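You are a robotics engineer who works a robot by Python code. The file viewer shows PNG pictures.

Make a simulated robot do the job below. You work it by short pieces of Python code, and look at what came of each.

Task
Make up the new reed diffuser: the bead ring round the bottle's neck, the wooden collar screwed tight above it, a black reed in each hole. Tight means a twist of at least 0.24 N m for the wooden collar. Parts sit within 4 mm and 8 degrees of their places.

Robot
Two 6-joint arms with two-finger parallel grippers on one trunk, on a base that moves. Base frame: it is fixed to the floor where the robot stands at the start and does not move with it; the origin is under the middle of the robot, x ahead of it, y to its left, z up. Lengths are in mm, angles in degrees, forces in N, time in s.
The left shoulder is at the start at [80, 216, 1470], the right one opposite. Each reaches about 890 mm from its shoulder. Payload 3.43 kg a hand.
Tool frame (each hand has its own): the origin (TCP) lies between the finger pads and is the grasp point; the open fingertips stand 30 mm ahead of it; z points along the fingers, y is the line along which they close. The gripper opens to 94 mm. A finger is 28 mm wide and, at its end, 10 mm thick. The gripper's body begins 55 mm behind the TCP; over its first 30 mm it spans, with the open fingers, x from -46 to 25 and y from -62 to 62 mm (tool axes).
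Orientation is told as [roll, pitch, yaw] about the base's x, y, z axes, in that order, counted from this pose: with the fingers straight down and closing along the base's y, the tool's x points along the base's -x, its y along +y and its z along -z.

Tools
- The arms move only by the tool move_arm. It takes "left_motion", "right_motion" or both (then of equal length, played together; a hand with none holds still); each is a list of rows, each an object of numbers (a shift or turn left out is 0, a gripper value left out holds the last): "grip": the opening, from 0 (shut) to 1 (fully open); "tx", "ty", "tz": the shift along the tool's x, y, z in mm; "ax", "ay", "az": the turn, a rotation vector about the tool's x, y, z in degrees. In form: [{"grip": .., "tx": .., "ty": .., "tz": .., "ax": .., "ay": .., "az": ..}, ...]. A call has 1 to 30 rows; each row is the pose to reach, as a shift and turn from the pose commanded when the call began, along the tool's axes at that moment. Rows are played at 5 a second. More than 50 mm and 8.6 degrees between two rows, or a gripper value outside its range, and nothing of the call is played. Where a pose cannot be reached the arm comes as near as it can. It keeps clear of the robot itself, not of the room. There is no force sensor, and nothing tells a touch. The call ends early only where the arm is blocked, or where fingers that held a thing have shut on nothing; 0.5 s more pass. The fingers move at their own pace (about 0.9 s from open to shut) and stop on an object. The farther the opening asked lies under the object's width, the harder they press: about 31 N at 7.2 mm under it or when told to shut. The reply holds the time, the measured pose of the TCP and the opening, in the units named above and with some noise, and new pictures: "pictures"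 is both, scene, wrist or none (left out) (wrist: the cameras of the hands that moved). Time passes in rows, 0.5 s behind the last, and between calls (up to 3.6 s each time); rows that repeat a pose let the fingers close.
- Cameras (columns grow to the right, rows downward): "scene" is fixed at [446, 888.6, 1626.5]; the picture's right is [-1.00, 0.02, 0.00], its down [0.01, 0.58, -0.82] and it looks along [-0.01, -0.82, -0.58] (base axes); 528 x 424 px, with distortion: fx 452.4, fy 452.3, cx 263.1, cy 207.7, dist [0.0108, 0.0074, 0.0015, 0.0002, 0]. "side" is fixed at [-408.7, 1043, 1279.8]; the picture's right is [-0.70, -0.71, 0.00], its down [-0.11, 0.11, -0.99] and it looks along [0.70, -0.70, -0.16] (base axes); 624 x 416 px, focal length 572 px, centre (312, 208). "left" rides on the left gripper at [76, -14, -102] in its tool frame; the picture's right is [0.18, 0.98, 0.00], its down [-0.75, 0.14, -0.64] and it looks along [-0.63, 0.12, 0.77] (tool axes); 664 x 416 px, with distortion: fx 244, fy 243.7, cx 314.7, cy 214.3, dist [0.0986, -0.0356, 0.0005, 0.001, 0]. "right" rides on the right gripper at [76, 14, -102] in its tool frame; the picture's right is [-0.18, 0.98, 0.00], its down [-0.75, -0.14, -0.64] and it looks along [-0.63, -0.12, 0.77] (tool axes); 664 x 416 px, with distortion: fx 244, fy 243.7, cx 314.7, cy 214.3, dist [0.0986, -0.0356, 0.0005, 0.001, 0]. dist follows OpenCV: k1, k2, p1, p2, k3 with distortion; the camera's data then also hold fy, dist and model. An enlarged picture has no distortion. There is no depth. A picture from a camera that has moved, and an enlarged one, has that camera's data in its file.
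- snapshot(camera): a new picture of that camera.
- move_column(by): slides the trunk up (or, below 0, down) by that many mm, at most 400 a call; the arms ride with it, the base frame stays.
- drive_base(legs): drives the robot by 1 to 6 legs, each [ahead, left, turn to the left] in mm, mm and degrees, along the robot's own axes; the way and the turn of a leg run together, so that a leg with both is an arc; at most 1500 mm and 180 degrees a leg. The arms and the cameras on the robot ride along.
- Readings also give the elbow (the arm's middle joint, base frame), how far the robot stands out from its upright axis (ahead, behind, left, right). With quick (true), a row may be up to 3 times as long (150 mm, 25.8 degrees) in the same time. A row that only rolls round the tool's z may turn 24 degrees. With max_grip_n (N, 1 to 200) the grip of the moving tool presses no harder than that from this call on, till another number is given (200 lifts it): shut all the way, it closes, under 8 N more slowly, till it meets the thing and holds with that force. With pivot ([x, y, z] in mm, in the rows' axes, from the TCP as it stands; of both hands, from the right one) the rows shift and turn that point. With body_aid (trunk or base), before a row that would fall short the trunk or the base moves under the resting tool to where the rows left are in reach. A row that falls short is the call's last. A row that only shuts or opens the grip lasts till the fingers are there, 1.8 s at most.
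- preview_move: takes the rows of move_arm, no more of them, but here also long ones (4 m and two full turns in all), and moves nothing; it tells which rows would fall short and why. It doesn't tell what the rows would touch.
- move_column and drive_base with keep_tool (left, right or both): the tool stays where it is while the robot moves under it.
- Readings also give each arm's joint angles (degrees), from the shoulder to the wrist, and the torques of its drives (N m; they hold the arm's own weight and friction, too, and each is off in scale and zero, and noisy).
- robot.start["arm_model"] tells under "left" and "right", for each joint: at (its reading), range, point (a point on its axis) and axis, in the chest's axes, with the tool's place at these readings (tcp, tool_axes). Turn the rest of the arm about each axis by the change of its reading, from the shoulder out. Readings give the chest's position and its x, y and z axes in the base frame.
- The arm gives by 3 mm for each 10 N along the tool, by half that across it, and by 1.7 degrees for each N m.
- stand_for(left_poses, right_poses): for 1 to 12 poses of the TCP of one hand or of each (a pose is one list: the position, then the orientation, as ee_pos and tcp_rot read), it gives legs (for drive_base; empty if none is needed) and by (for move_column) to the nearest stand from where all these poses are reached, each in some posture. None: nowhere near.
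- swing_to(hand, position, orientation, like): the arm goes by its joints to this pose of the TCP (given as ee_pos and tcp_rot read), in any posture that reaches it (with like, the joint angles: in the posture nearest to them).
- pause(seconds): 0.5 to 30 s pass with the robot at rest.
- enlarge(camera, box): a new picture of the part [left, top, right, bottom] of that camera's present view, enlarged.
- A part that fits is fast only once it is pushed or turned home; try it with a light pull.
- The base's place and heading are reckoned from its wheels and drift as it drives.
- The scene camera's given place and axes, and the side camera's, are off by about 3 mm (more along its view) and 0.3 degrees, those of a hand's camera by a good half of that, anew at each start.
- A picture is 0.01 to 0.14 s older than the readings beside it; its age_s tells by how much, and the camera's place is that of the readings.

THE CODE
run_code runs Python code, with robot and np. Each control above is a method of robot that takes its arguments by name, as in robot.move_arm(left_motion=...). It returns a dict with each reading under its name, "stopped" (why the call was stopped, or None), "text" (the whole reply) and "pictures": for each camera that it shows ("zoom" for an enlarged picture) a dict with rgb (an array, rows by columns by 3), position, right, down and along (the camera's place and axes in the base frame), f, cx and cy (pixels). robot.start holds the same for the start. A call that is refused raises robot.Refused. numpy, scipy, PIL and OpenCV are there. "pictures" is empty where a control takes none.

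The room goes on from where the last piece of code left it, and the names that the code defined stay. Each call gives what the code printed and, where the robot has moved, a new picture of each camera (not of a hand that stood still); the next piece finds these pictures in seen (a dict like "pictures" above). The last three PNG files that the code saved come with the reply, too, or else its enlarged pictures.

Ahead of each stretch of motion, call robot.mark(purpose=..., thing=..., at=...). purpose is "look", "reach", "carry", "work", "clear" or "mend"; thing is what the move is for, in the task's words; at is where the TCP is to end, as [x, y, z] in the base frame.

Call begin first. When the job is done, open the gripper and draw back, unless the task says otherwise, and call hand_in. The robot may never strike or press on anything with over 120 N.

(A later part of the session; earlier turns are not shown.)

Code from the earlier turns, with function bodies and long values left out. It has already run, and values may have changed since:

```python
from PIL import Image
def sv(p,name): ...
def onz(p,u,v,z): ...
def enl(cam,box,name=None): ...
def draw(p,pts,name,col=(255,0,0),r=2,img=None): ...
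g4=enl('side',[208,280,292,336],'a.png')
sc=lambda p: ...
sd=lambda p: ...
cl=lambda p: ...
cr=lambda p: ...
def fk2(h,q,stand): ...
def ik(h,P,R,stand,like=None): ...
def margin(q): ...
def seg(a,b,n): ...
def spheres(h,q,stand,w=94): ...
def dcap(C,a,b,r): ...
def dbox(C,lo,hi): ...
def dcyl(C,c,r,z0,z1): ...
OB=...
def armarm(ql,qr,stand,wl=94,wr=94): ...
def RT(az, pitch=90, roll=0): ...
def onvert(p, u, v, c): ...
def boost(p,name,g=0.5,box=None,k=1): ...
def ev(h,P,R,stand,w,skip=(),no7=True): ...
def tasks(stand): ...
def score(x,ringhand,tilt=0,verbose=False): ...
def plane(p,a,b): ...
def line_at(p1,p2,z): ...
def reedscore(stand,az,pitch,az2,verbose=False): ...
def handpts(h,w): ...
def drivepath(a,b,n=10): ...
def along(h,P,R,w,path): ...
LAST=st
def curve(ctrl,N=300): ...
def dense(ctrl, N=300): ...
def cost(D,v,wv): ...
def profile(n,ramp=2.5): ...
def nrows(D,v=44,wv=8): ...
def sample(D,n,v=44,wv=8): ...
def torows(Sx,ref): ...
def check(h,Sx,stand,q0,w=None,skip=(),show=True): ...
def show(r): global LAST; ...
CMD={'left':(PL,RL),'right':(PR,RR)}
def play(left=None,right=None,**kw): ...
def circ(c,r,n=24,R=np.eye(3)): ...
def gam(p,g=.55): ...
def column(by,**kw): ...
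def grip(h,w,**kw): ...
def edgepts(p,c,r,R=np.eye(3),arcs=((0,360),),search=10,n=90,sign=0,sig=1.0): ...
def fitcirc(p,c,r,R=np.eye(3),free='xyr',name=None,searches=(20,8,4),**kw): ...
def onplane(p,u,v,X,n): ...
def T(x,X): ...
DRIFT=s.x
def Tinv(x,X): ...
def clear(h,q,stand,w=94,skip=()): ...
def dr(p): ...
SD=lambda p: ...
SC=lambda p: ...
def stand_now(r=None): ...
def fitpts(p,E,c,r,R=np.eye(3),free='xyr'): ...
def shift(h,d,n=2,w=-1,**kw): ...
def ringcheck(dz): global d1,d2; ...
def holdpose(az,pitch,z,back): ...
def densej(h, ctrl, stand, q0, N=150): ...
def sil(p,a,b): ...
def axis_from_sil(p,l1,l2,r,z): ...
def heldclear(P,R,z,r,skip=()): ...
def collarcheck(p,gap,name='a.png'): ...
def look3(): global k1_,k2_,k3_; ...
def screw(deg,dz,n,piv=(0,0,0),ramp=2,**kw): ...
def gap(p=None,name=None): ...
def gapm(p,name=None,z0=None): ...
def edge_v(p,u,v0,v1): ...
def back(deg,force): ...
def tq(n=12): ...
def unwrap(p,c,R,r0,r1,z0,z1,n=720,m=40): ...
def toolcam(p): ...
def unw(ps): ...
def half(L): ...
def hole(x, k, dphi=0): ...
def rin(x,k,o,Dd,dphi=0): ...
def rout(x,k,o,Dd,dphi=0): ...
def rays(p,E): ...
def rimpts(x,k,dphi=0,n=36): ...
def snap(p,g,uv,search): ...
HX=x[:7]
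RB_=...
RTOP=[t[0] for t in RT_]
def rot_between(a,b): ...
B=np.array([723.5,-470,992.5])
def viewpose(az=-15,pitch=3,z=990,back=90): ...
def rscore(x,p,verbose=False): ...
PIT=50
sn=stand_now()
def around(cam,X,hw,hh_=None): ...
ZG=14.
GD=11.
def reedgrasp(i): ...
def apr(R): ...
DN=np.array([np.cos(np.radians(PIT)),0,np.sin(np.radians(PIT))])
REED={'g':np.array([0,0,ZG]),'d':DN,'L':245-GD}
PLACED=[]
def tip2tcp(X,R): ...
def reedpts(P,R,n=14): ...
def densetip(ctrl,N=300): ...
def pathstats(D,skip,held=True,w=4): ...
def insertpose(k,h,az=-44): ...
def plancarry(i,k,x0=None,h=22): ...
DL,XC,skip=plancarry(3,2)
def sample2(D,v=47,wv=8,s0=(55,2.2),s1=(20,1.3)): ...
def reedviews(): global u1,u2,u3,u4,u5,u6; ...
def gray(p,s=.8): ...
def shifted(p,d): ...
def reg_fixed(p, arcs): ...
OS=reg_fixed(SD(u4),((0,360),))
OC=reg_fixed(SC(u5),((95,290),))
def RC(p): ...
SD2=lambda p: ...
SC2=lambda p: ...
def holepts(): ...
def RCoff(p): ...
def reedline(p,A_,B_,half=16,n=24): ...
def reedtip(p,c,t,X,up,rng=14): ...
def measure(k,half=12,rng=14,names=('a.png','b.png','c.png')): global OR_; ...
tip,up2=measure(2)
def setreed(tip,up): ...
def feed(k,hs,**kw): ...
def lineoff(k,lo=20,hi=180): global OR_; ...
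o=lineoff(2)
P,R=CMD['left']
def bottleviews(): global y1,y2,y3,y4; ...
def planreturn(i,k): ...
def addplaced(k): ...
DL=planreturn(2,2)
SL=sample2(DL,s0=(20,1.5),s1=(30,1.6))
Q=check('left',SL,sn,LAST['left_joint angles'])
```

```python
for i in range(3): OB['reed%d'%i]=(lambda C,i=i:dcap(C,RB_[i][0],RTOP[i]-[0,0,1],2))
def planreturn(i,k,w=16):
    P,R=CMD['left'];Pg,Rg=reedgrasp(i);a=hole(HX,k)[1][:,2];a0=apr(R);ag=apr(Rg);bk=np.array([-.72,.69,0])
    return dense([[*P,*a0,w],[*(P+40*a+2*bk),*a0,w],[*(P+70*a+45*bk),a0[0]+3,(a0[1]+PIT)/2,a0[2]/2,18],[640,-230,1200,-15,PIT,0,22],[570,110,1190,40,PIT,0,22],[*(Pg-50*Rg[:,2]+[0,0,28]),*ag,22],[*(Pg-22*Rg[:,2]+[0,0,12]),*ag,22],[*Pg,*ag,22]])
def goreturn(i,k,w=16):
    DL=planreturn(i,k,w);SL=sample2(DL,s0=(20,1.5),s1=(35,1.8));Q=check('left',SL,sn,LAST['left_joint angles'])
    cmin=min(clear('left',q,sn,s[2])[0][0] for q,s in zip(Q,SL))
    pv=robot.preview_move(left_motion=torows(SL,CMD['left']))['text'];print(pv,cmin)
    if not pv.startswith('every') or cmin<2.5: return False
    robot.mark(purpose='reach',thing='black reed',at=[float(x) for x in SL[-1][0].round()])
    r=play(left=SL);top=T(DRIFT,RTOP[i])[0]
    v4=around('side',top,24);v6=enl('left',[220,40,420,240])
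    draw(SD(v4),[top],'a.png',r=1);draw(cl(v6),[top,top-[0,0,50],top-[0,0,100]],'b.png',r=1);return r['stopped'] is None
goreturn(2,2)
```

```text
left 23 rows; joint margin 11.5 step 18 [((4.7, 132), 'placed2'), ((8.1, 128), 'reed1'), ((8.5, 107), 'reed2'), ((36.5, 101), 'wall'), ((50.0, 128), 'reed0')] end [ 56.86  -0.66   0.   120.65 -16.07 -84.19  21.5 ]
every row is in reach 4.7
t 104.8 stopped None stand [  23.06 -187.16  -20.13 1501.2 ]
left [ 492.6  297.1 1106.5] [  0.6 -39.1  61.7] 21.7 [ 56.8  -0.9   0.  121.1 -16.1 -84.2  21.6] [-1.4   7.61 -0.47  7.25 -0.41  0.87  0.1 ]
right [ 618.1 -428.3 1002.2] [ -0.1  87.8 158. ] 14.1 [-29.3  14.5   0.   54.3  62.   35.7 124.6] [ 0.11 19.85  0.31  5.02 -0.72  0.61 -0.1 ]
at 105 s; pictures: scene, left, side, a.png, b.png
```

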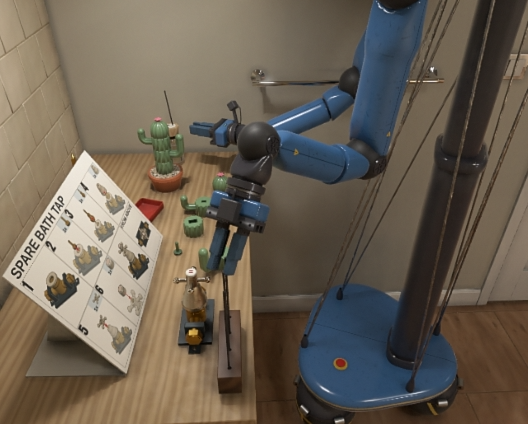

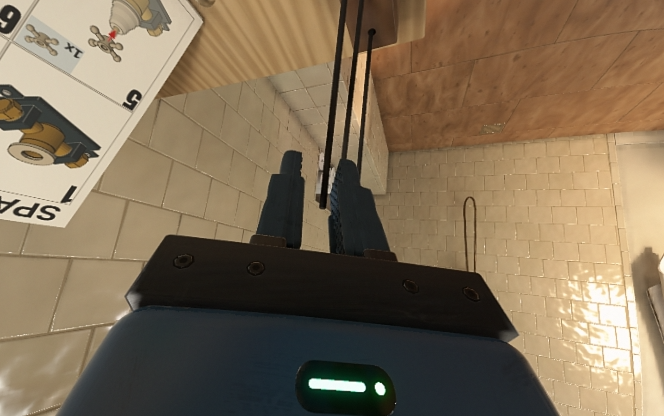

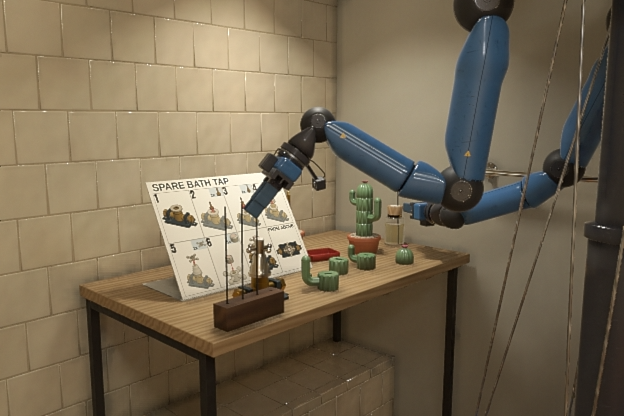

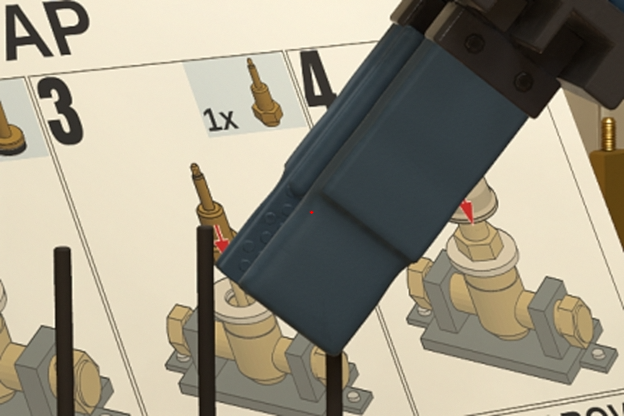

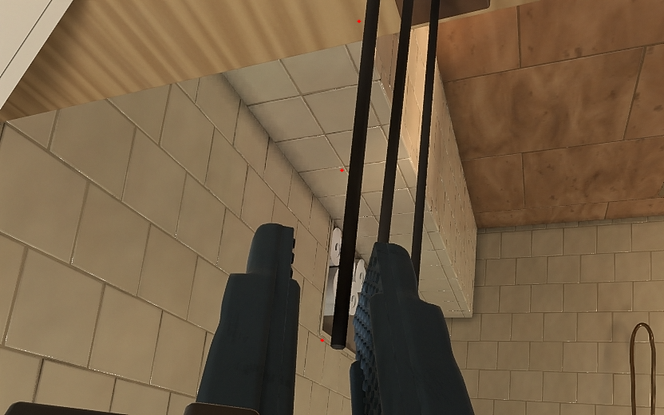

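```python
g4b=enl('side',[208,280,292,336]);Image.fromarray(np.vstack([g4['rgb'],g4b['rgb']])).save('a.png')
r=grip('left',0,max_grip_n=8)
def heldreed(i,name='b.png'):
    P,R=CMD['left'];REED.update(g=np.array([0,0,ZG]),d=DN,L=240.-GD);X=reedpts(P,R);up=-R@DN
    p=SD(around('side',X[6],50));c,t,n,e=reedline(p,X[0]-35*up,X[0]-100*up,9);nn,dd=plane(p,c,c+100*t)
    N=np.array([nn,R[:,1],up]);pt=lambda Y:np.linalg.solve(N,[dd,R[:,1]@P,up@Y]);a,b=pt(X[0]),pt(X[-1])
    REED['g']=R.T@(a-P);REED['d']=R.T@(b-a)/np.linalg.norm(b-a);print(n,e,REED,np.degrees(np.arctan2(REED['d'][2],REED['d'][0])))
    draw(p,reedpts(P,R),name,r=1)
heldreed(2)
```

```text
t 106.1 stopped None stand [  22.76 -187.66  -20.13 1501.2 ]
left [ 492.4  297.  1107. ] [  0.7 -39.1  61.5] 3.5 [ 56.8  -0.8   0.  121.1 -16.2 -84.4  21.5] [-1.59  8.22 -0.17  6.43 -0.23  0.7   0.14]
right [ 617.9 -428.5 1002.2] [ -0.8  87.9 157.4] 14.1 [-29.3  14.5   0.   54.3  61.9  35.7 124.6] [-0.09 19.49  0.47  5.01 -0.69  0.57 -0.09]
23 0.1066251618717331 {'g': array([ 1.95,  0.  , 12.36]), 'd': array([ 0.63, -0.  ,  0.77]), 'L': 229.0} 50.61070468639375
at 106 s; pictures: scene, left, side, a.png, b.png
```

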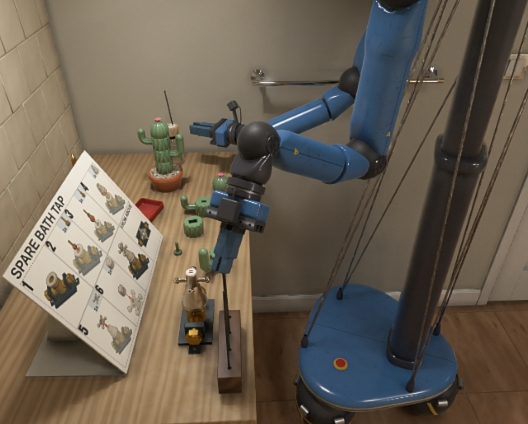

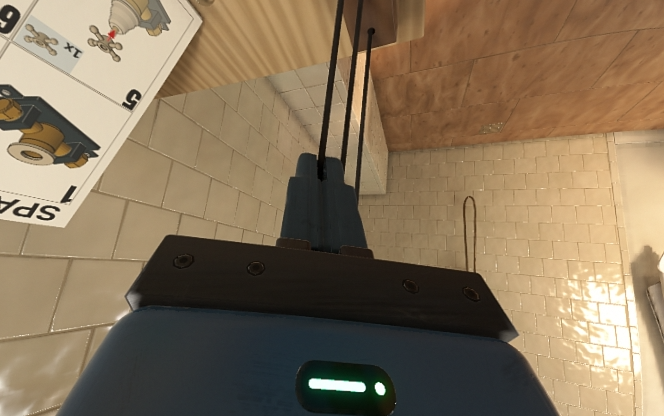

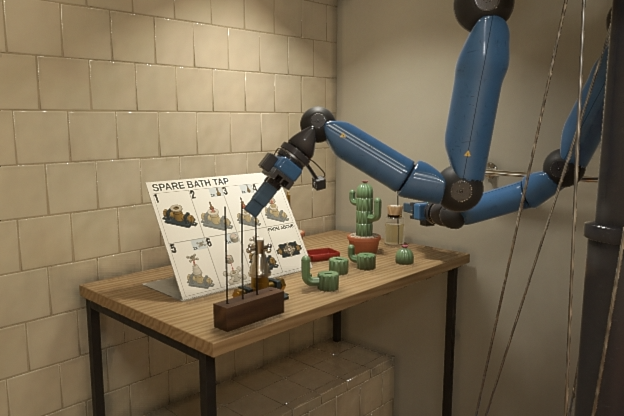

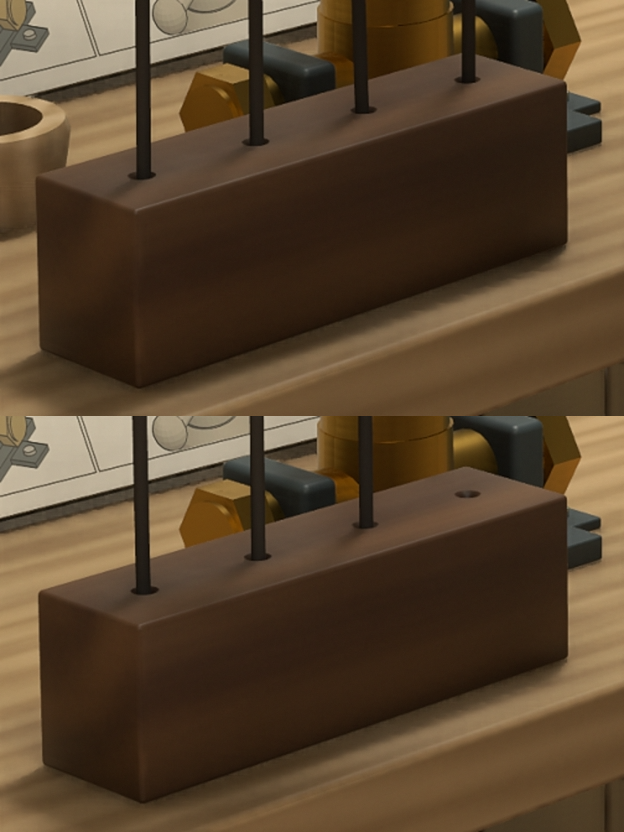

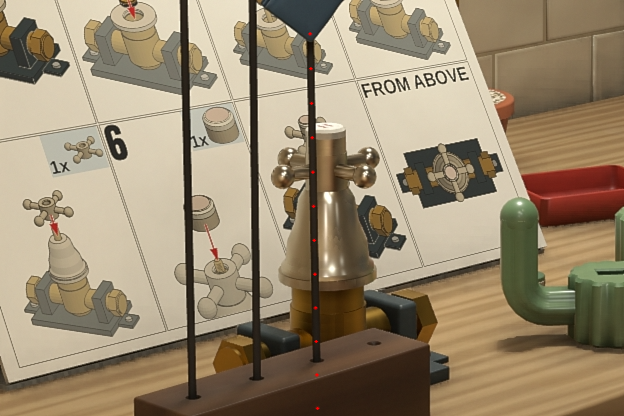

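```python
def fingerpts(w):
    L=[]
    for sy in(-1,1):
        for z in np.arange(-56,30.1,2):
            for x in np.arange(-14,14.1,2):
                for y in np.linspace(0,10 if z>2 else 15,4): L.append((x,sy*(w/2+y),z))
    return np.array(L)
def finalclear(k,az,w=13):
    o=[]
    for h in(-105,-110,-115,-120,-125):
        t,R=insertpose(k,h,az);P=tip2tcp(t,R);C=Tinv(DRIFT,P+np.vstack([fingerpts(w),fingerpts(4)])@R.T)
        o.append(round(float(min(OB['placed%d'%j](C).min() for j in PLACED)),1))
    q=ik('left',P,R,sn);t,R=insertpose(k,60,az);q2=ik('left',tip2tcp(t,R),R,sn)
    return o,round(min(margin(q),margin(q2)),1),clear('left',q,sn,w,['placed%d'%j for j in range(4)])[0]
for az in(-60,-44,-28): print(az,finalclear(1,az))
def prepcarry(i,k):
    global SL,XC
    DL,XC,skip=plancarry(i,k,None,h=20);SL=sample2(DL,48,s0=(52,3.3),s1=(25,1.8));stt=pathstats(SL,skip+['placed%d'%j for j in range(4)])
    pc=[min(OB['placed%d'%j](Tinv(DRIFT,reedpts(*s[:2],60))).min()-2 for j in PLACED) for s in SL]
    print(len(SL));print(np.c_[[reedpts(*s[:2])[-1] for s in SL],stt,pc]);print(robot.preview_move(left_motion=torows(SL,CMD['left']))['text'])
prepcarry(2,1)
```

```text
-60 ([8.5, 6.4, 5.5, 4.9, 4.2], np.float64(27.1), (42.3, 'cactus', 99))
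-44 ([10.0, 9.0, 8.0, 7.1, 6.1], np.float64(31.6), (61.6, 'wall', 101))
-28 ([10.4, 9.4, 8.5, 7.5, 6.7], np.float64(30.5), (63.2, 'wall', 101))
26
[[ 492.69  302.98  869.67   25.92   -0.41   23.57  295.91  807.43]
 [ 492.81  303.    880.35   24.68    0.36   27.34  298.84  807.43]
 [ 492.99  303.03  894.58   23.1     1.48   33.12  303.18  807.43]
 [ 493.16  303.05  908.81   21.61    2.71   33.14  308.03  807.43]
 [ 493.33  303.07  923.34   20.18    4.09   33.18  313.54  807.43]
 [ 494.07  300.29  942.33   16.67    5.88   35.9   319.79  804.61]
 [ 501.08  262.86  960.18   11.97    5.77   32.39  315.19  766.95]
 [ 509.89  214.67  966.73    9.03    4.45   19.17  305.23  718.34]
 [ 520.21  167.53  970.08    7.16    3.49   38.14  296.61  670.21]
 [ 534.79  123.17  973.89    6.21    3.37   24.3   289.82  623.44]
 [ 553.36   80.78  978.21    6.17    4.02   26.21  283.73  577.41]
 [ 575.06   40.96  982.9     7.09    5.27   30.9   277.84  533.11]
 [ 598.47    4.02  987.82    8.73    6.88   35.82  272.08  491.46]
 [ 618.68  -36.61  994.22   10.1     8.74   42.22  264.64  447.28]
 [ 632.62  -84.25 1002.94   10.68   10.98   50.94  255.35  397.89]
 [ 638.01 -135.18 1013.47   10.37   13.52   61.47  221.84  347.5 ]
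 [ 635.23 -186.41 1025.1     9.37   16.29   73.1   173.17  299.68]
 [ 628.33 -237.21 1036.95    8.31   19.45   68.34  124.82  255.51]
 [ 627.98 -288.03 1047.01    8.68   23.49   34.6    84.27  211.  ]
 [ 637.31 -336.11 1053.95   10.85   28.29   33.12   66.44  165.87]
 [ 657.12 -377.46 1056.78   14.68   33.65   59.16   55.42  121.32]
 [ 684.68 -410.71 1055.38   19.74   39.42   73.64   55.14   79.07]
 [ 711.48 -441.96 1047.49   26.03   45.22   96.61   70.46   39.04]
 [ 726.99 -462.28 1033.63   31.44   48.7   114.9    82.71   16.13]
 [ 732.4  -471.88 1018.35   34.97   49.62  123.13   87.36   10.54]
 [ 732.88 -473.89 1012.2    35.99   49.49  124.26   88.05   10.33]]
every row is in reach
at 106 s; pictures: scene, side
```

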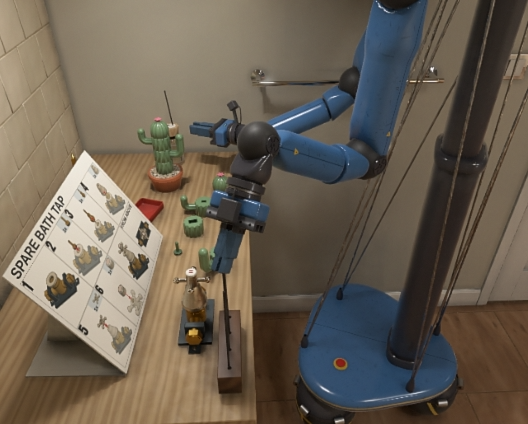

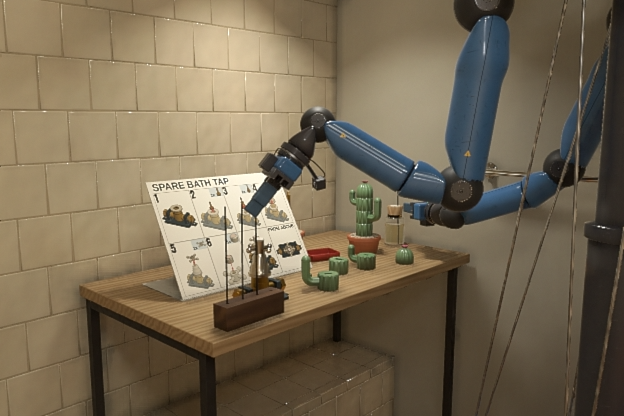

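```python
def docarry(i,k):
    robot.mark(purpose='carry',thing='black reed',at=[float(x) for x in tip2tcp(*insertpose(k,-122)).round()])
    r=play(left=SL);OB.pop('reed%d'%i);reedviews();sv(u1,'a.png');sv(u5,'b.png');sv(u3,'c.png')
docarry(2,1)
```

```text
t 111.7 stopped None stand [  23.06 -187.46  -20.13 1501.2 ]
left [ 753.1 -439.6 1250.8] [-12.8 -39.  -35.9] 3.5 [-11.9  49.1   0.   68.5  15.5 -79.8  -6. ] [-0.68 21.7  -0.07  7.28  0.19  0.81  0.15]
right [ 618.1 -428.4 1002.1] [ -0.4  87.8 157.6] 14.1 [-29.3  14.5   0.   54.3  62.   35.7 124.6] [ 0.09 19.47  0.56  5.01 -0.74  0.58 -0.05]
at 112 s; pictures: scene, left, side, a.png, b.png, c.png
```

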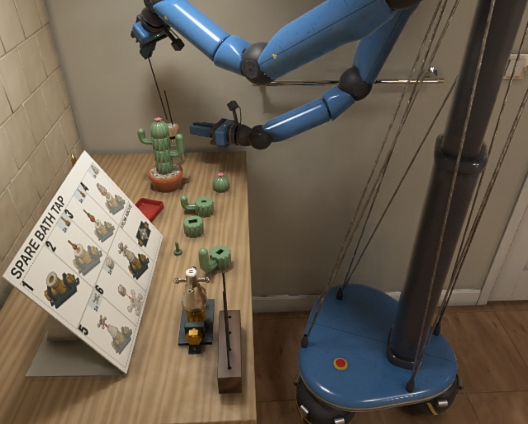

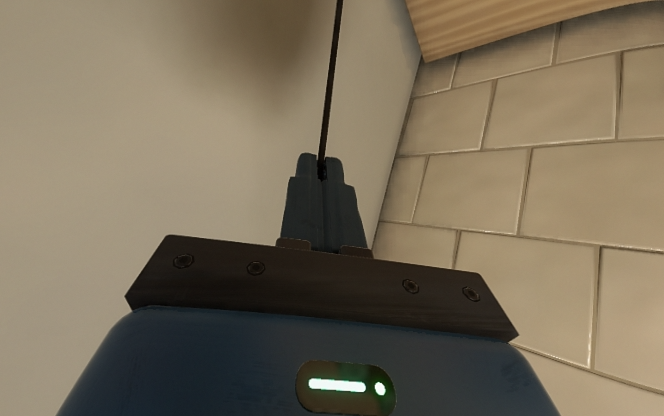

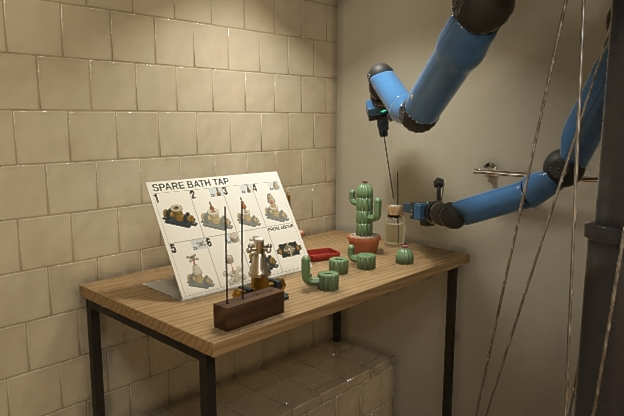

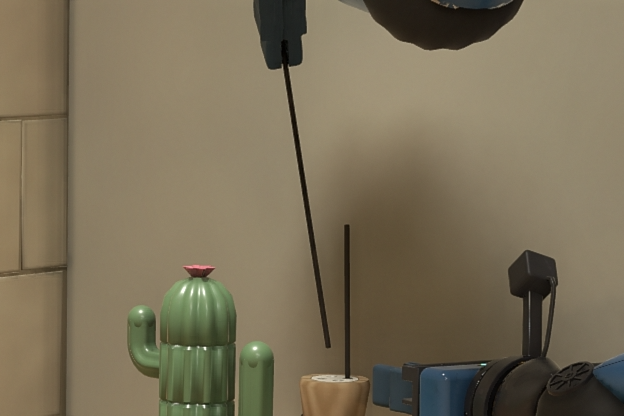

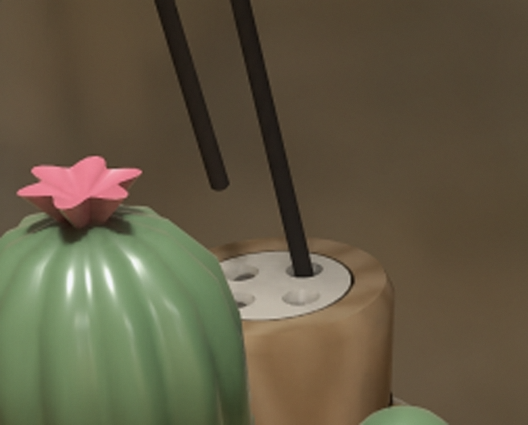

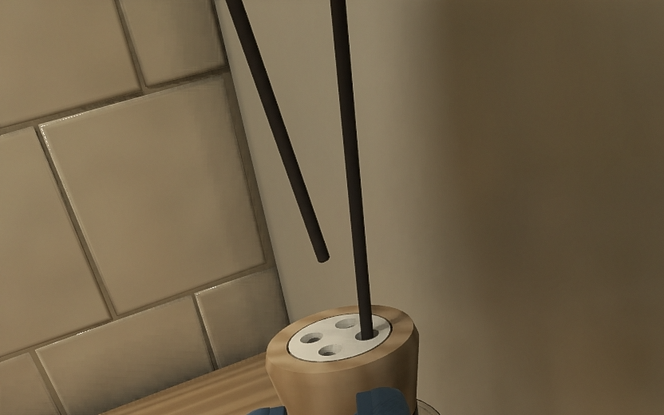

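```python
def rereg():
    global OS,OC
    a,b=reg_fixed(SD(u4),((0,360),)),reg_fixed(SC(u5),((95,290),));print('moved',a-OS,b-OC);OS,OC=a,b
rereg();tip,up2=measure(1,half=8,rng=8)
```

```text
moved [0.07 0.07 0.02] [ 0.01 -0.    0.  ]
  line 24 0.14  line 24 0.08  line 24 0.07  dir resid [-0.16  0.11  0.07]
tip [ 731.74 -472.41 1014.24] [0.33, 0.25, 0.23] along 22.07 off [-1.38  1.22  0.01] angle err 0.13 [ 0.08 -0.1   0.  ]
at 112 s; pictures: a.png, b.png, c.png
```

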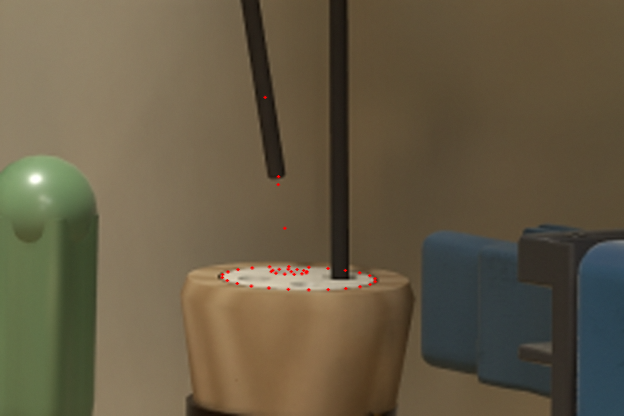

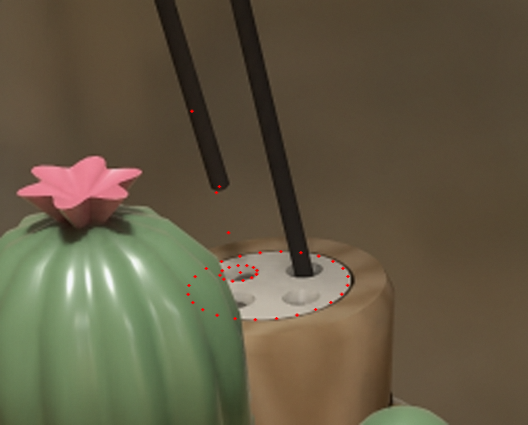

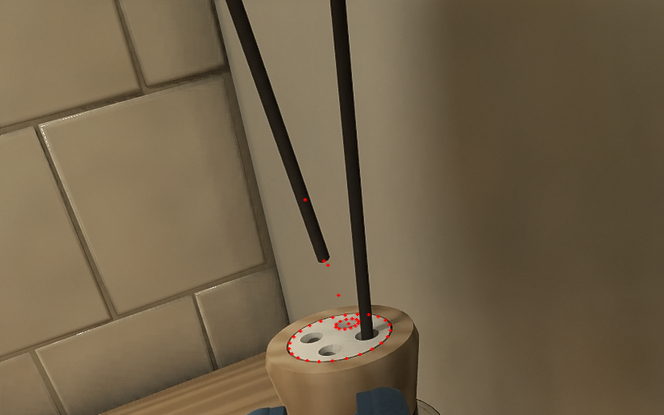

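```python
setreed(tip,up2)
r=feed(1,[17,10,5,1,-2,-5,-9,-13])
reedviews();sv(u4,'a.png');sv(u5,'b.png');sv(u6,'c.png');o=lineoff(1);print(o,reg_fixed(SD(u4),((0,360),))-OS,CMD['left'][0])
```

```text
t 113.6 stopped None stand [  23.16 -187.76  -20.13 1501.2 ]
left [ 751.2 -445.3 1216. ] [-12.8 -39.  -35.9] 3.5 [-12.5  47.1   0.   65.9  15.4 -75.1  -6.6] [ 0.16 21.77 -0.07  7.21  0.33  0.72  0.04]
right [ 618.2 -428.7 1002. ] [ -0.8  87.8 157.4] 14.1 [-29.3  14.5   0.   54.3  62.   35.7 124.6] [ 0.18 19.66  0.57  5.24 -0.68  0.56 -0.1 ]
[array([ 0.2 , -0.14, -0.01]), array([ 0.52, -0.44, -0.01])] [ 0.02  0.02 -0.01] [ 753.46 -444.19 1213.76]
at 114 s; pictures: scene, left, side, a.png, b.png, c.png
```

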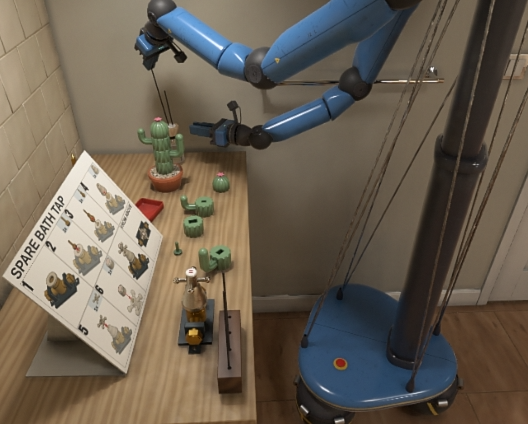

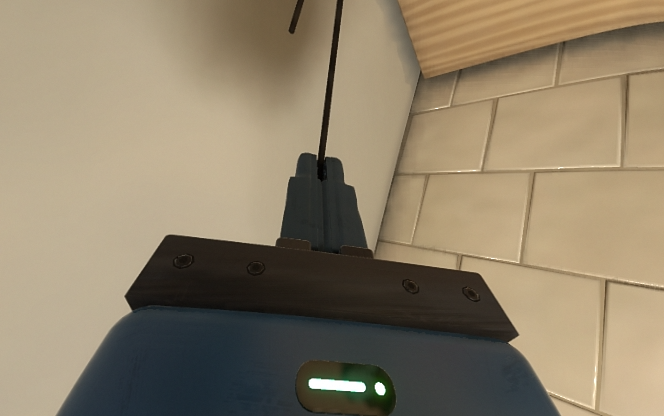

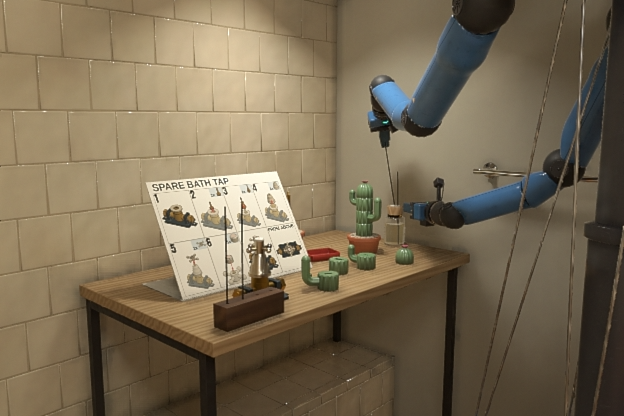

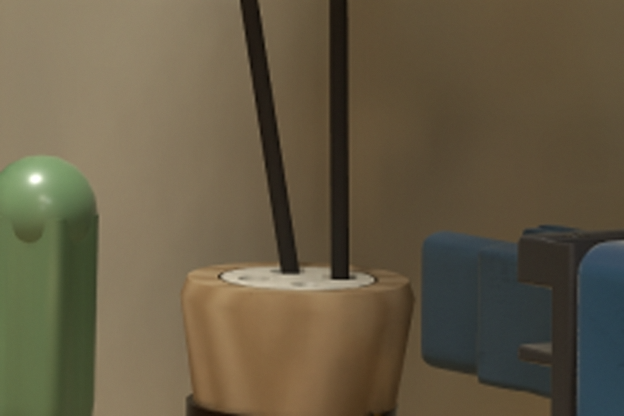

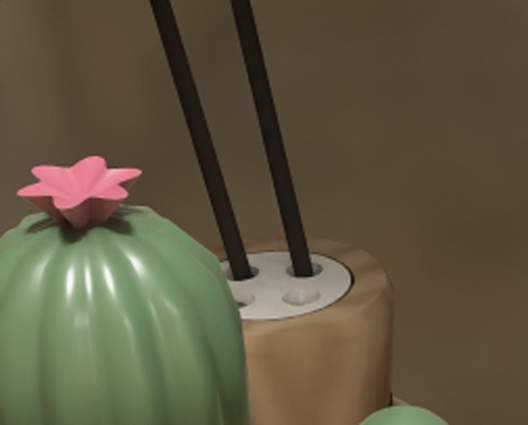

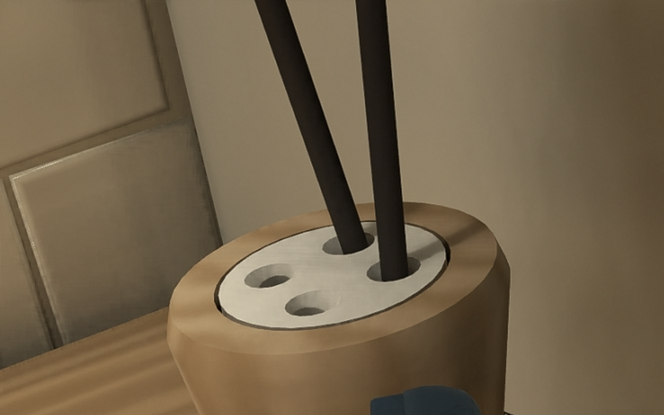

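```python
P,R=CMD['left'];REED['g']=REED['g']+R.T@o[1]*.7
r=feed(1,[-18,-28,-42,-58,-74,-90,-104,-114,-121,-124])
if r['stopped'] is None:
    robot.mark(purpose='clear',thing='black reed',at=[float(x) for x in CMD['left'][0].round()])
    r=grip('left',15)
bottleviews();addplaced(1)
def relocate(i):
    top,bot=RTOP[i],RB_[i][0];up=(top-bot)/np.linalg.norm(top-bot)
    ps=sd(around('side',top-[0,0,60],45));c,t,n,e=reedline(ps,top-10*up,top-110*up,11);pl=plane(ps,c,c+100*t)
    return pl
sc6=enl('scene',[205,262,255,375]);Image.fromarray(gam(sc6,.6)).resize((1056,850),Image.BICUBIC).save('b.png')
PLN={i:relocate(i) for i in(0,1)};print([(PLN[i][0]@RTOP[i]-PLN[i][1],PLN[i][0]@RB_[i][0]-PLN[i][1]) for i in(0,1)])
```

```text
t 116.0 stopped None stand [  23.06 -187.76  -20.13 1501.2 ]
left [ 738.4 -458.3 1105.1] [-12.6 -39.2 -36. ] 3.7 [-14.3  42.8   0.   54.1  16.  -59.   -9.7] [ 0.02 21.5  -0.53  7.33  0.13  0.68  0.11]
right [ 618.2 -428.6 1002.1] [ -0.8  87.8 157.4] 14.1 [-29.3  14.5   0.   54.3  62.   35.7 124.6] [ 0.   19.57  0.32  5.09 -0.68  0.61 -0.11]
t 116.7 stopped None stand [  23.26 -187.76  -20.13 1501.2 ]
left [ 738.9 -458.4 1105. ] [-12.5 -39.2 -36. ] 14.6 [-14.3  42.9   0.   53.9  16.  -58.9  -9.8] [-0.54 21.34 -0.35  7.5   0.22  0.72  0.09]
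right [ 618.2 -428.6 1002. ] [ -0.7  87.8 157.5] 14.1 [-29.3  14.5   0.   54.3  62.   35.7 124.6] [ 0.   19.64  0.27  5.08 -0.7   0.57 -0.09]
[(np.float64(-3.070906595547285), np.float64(-0.19163946943729115)), (np.float64(-0.037338279507821426), np.float64(0.44920397298051284))]
at 117 s; pictures: scene, left, side, a.png, c.png, b.png
```

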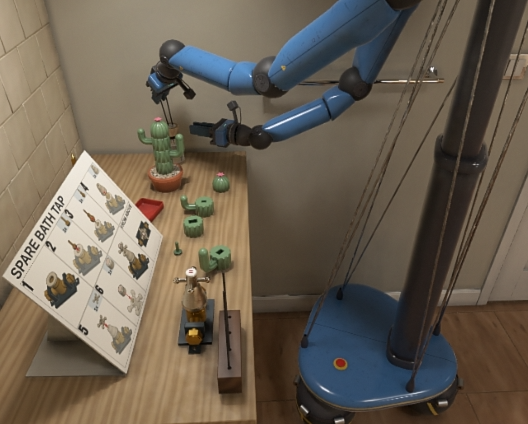

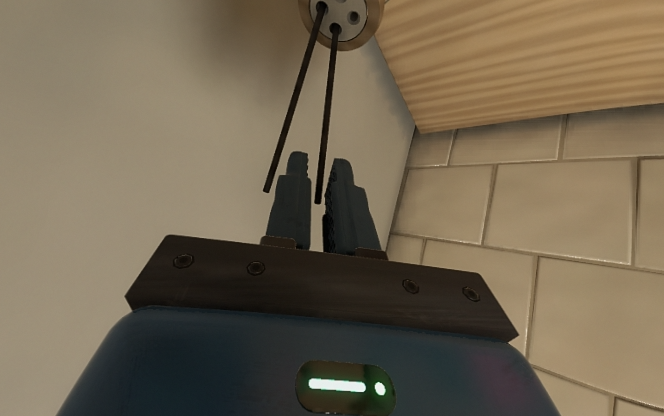

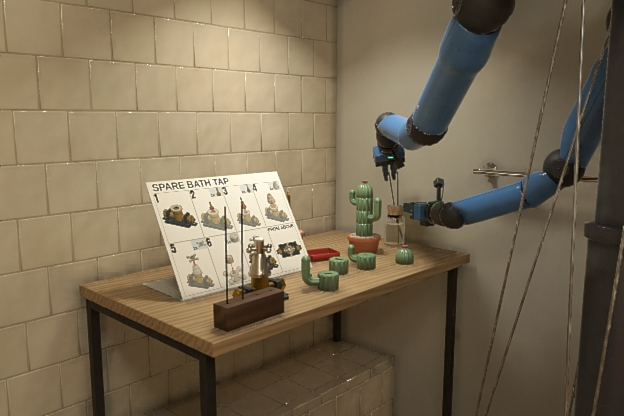

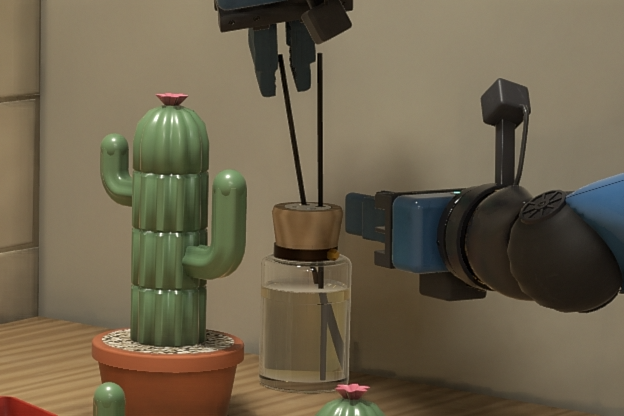

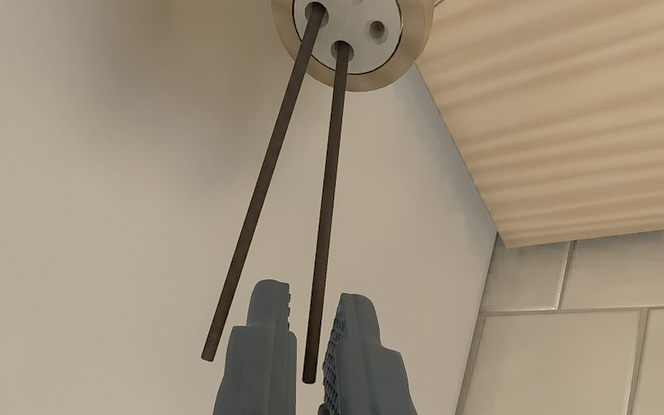

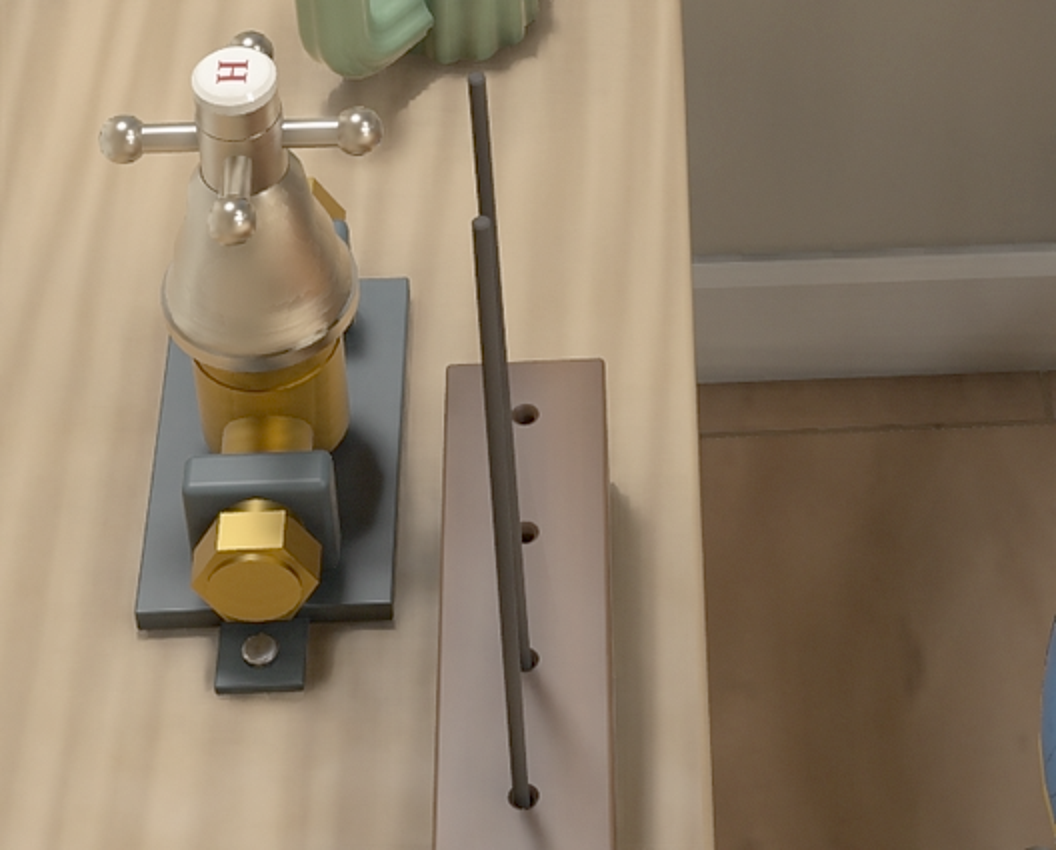

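```python
for i,tp,bt in((1,(476,77),(526,661)),(0,(480,222),(520,797))):
    t=onz(sc(sc6),*half([tp])[0],1106);b=onz(sc(sc6),*half([bt])[0],908);print(i,t,RTOP[i],PLN[i][0]@t-PLN[i][1],b,RB_[i][0]);RTOP[i]=t;RB_[i]=(b,0)
goreturn(1,1,15)
```

```text
1 [ 501.19  337.13 1106.  ] [ 499.52  338.66 1105.97] -0.22405997118892174 [498.21 340.49 908.  ] [498.38 341.04 908.04]
0 [ 497.94  380.92 1106.  ] [ 492.43  381.13 1105.98] 0.0007194565930603858 [497.95 380.15 908.  ] [496.41 381.   907.91]
left 23 rows; joint margin 11.5 step 14 [((5.2, 107), 'placed1'), ((7.4, 107), 'placed2'), ((8.5, 107), 'reed1'), ((16.5, 128), 'reed0'), ((61.6, 101), 'wall')] end [ 60.99   1.53   0.   117.46 -14.61 -81.07  17.99]
every row is in reach 5.2
t 121.9 stopped None stand [  22.86 -187.66  -20.13 1501.2 ]
left [ 489.1  330.4 1107.1] [  1.2 -40.4  60.9] 20.7 [ 61.4   1.2   0.  118.1 -13.9 -81.2  17.4] [-0.92  9.72 -0.65  7.11 -0.27  0.71  0.12]
right [ 618.  -428.6 1002.2] [ -0.7  87.9 157.6] 14.1 [-29.3  14.5   0.   54.3  62.   35.7 124.6] [ 0.26 19.78  0.53  4.93 -0.69  0.57 -0.1 ]
at 122 s; pictures: scene, left, side, a.png, b.png
```

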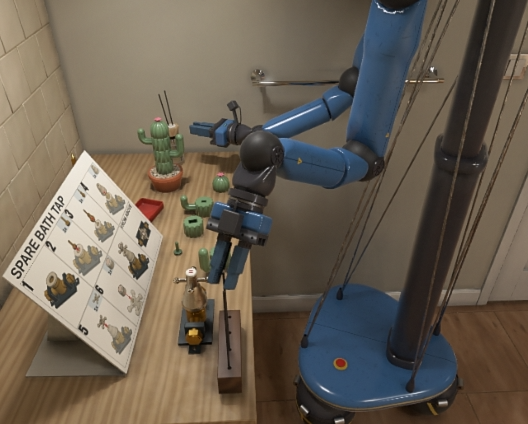

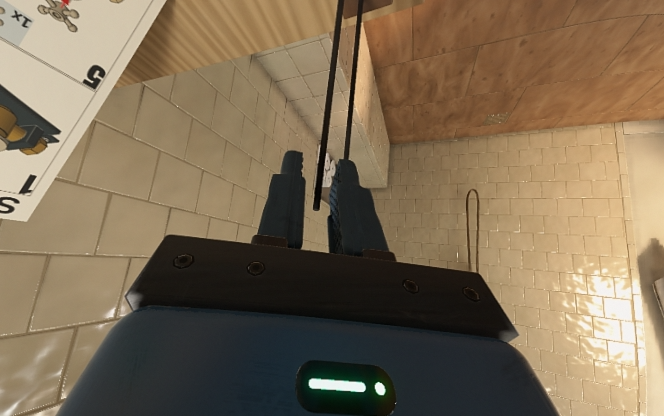

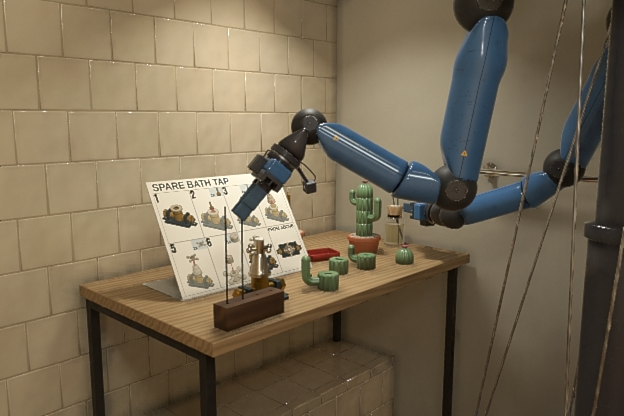

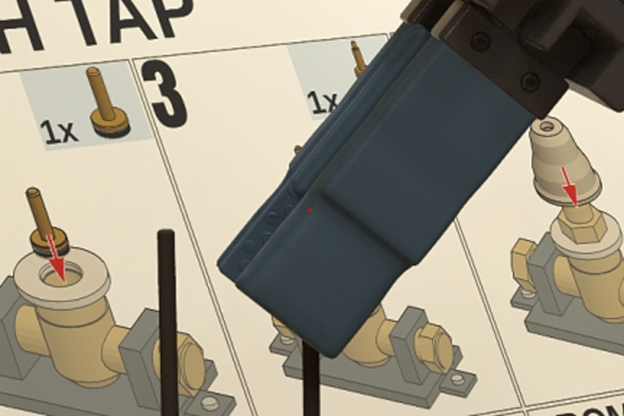

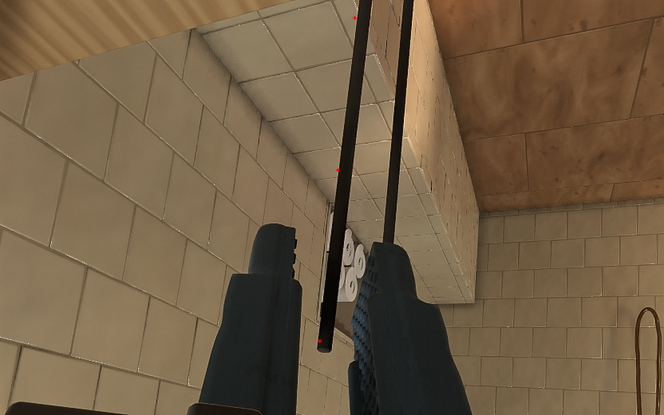

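```python
r=grip('left',0,max_grip_n=8);heldreed(1)
for az in(-60,-44,-28): print(az,finalclear(3,az))
prepcarry(1,3)
```

```text
t 124.0 stopped None stand [  23.06 -187.56  -20.13 1501.2 ]
left [ 489.2  330.8 1107.3] [  1.4 -40.4  60.8] 3.1 [ 61.4   1.3   0.  118.  -14.  -81.3  17.4] [-0.18  8.69 -0.23  7.01 -0.17  0.69  0.11]
right [ 618.1 -428.5 1002.1] [ -0.6  87.9 157.7] 14.1 [-29.3  14.5   0.   54.3  62.   35.7 124.6] [ 0.16 19.65  0.52  5.22 -0.68  0.59 -0.13]
24 0.14994047946207445 {'g': array([-0.38,  0.  , 14.32]), 'd': array([ 0.64, -0.  ,  0.76]), 'L': 229.0} 49.858504964731885
-60 ([8.9, 5.1, 2.5, 1.7, 1.2], np.float64(26.1), (52.8, 'wall', 101))
-44 ([11.4, 7.9, 6.2, 5.4, 4.5], np.float64(28.0), (52.4, 'wall', 101))
-28 ([12.5, 9.4, 7.9, 6.9, 5.9], np.float64(28.5), (43.0, 'wall', 24))
27
[[ 490.88  342.79  869.64   29.11    1.76   32.63  306.94  835.41]
 [ 491.05  342.63  880.36   27.85    2.48   35.77  309.98  835.22]
 [ 491.29  342.42  894.66   26.24    3.53   35.71  314.46  835.17]
 [ 491.52  342.21  908.96   24.73    4.69   35.65  319.46  835.17]
 [ 491.76  342.    923.59   23.28    5.98   35.92  324.65  835.17]
 [ 492.55  338.07  942.58   19.86    7.59   39.95  330.59  831.75]
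 [ 498.15  297.21  959.09   14.75    6.91   45.88  323.81  793.32]
 [ 504.87  246.59  965.26   11.1     5.2    23.22  312.14  744.92]
 [ 512.28  196.67  968.      8.4     3.78   23.7   301.94  696.31]
 [ 523.67  149.75  971.02    6.55    3.16   41.17  294.09  648.25]
 [ 539.32  105.52  974.63    5.9     3.35   22.63  287.61  600.67]
 [ 559.36   63.31  978.85    6.32    4.27   26.85  281.45  553.34]
 [ 583.29   23.81  983.61    7.69    5.71   31.61  275.4   507.69]
 [ 607.05  -13.38  988.94    9.48    7.39   36.94  269.1   465.03]
 [ 624.83  -53.9   995.78   10.79    9.3    43.78  260.93  421.23]
 [ 635.84  -98.21 1004.27   11.14   11.51   52.27  250.74  375.7 ]
 [ 639.49 -144.38 1014.06   10.69   13.98   62.06  213.77  330.51]
 [ 636.53 -189.52 1024.41    9.67   16.61   72.41  170.84  288.93]
 [ 630.21 -233.6  1034.77    8.6    19.48   70.46  128.71  251.13]
 [ 627.57 -277.91 1043.88    8.53   22.89   39.15   91.15  213.88]
 [ 630.64 -322.12 1051.07    9.76   26.8    30.91   65.76  176.38]
 [ 641.55 -364.97 1055.4    12.54   31.21   52.15   55.07  137.36]
 [ 662.19 -403.78 1055.66   16.97   36.15   80.06   43.54   95.58]
 [ 686.88 -438.85 1048.88   22.95   41.02  101.48   52.52   53.62]
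 [ 703.9  -459.21 1034.47   28.29   43.61  117.83   60.7    25.01]
 [ 712.22 -465.66 1018.44   31.79   43.95  123.34   66.44   12.4 ]
 [ 714.12 -466.11 1012.2    32.82   43.74  123.65   68.01   10.19]]
every row is in reach
at 124 s; pictures: scene, left, side, b.png
```

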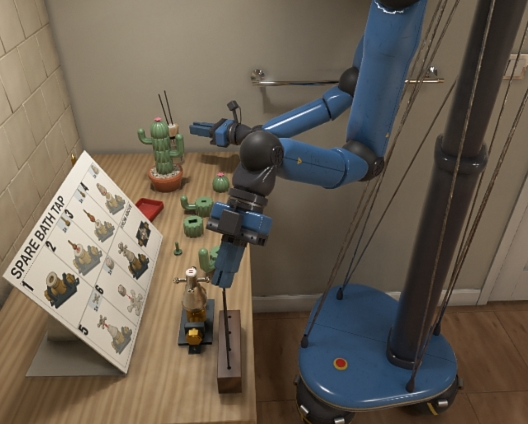

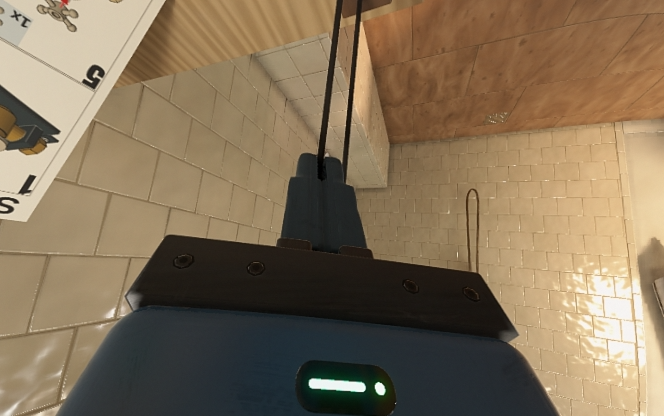

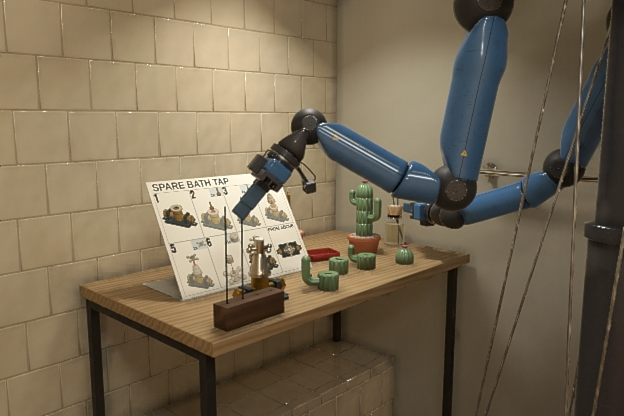

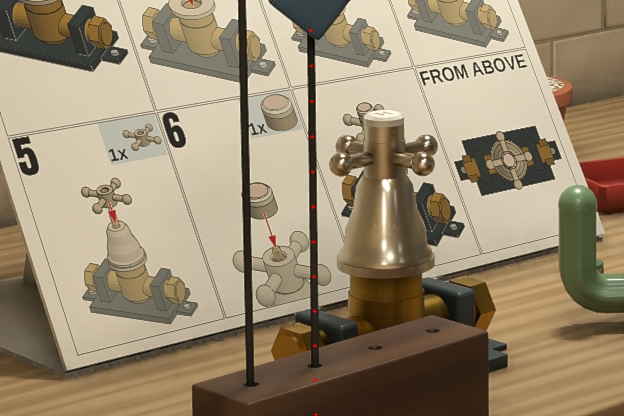

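```python
docarry(1,3);sv(u4,'a.png');sv(u6,'c.png')
```

```text
t 129.9 stopped None stand [  23.06 -187.76  -20.13 1501.2 ]
left [ 676.5 -491.9 1248.4] [ 12.7 -39.3 -52. ] 3.1 [-26.1  43.7   0.   78.8  -9.  -82.4  -3.4] [ 0.07 20.8  -0.28  6.55 -0.07  0.81 -0.01]
right [ 618.1 -428.7 1002.1] [ -0.8  87.9 157.3] 14.1 [-29.3  14.5   0.   54.3  62.   35.7 124.6] [ 0.24 19.51  0.45  5.01 -0.72  0.57 -0.06]
at 130 s; pictures: scene, left, side, b.png, a.png, c.png
```

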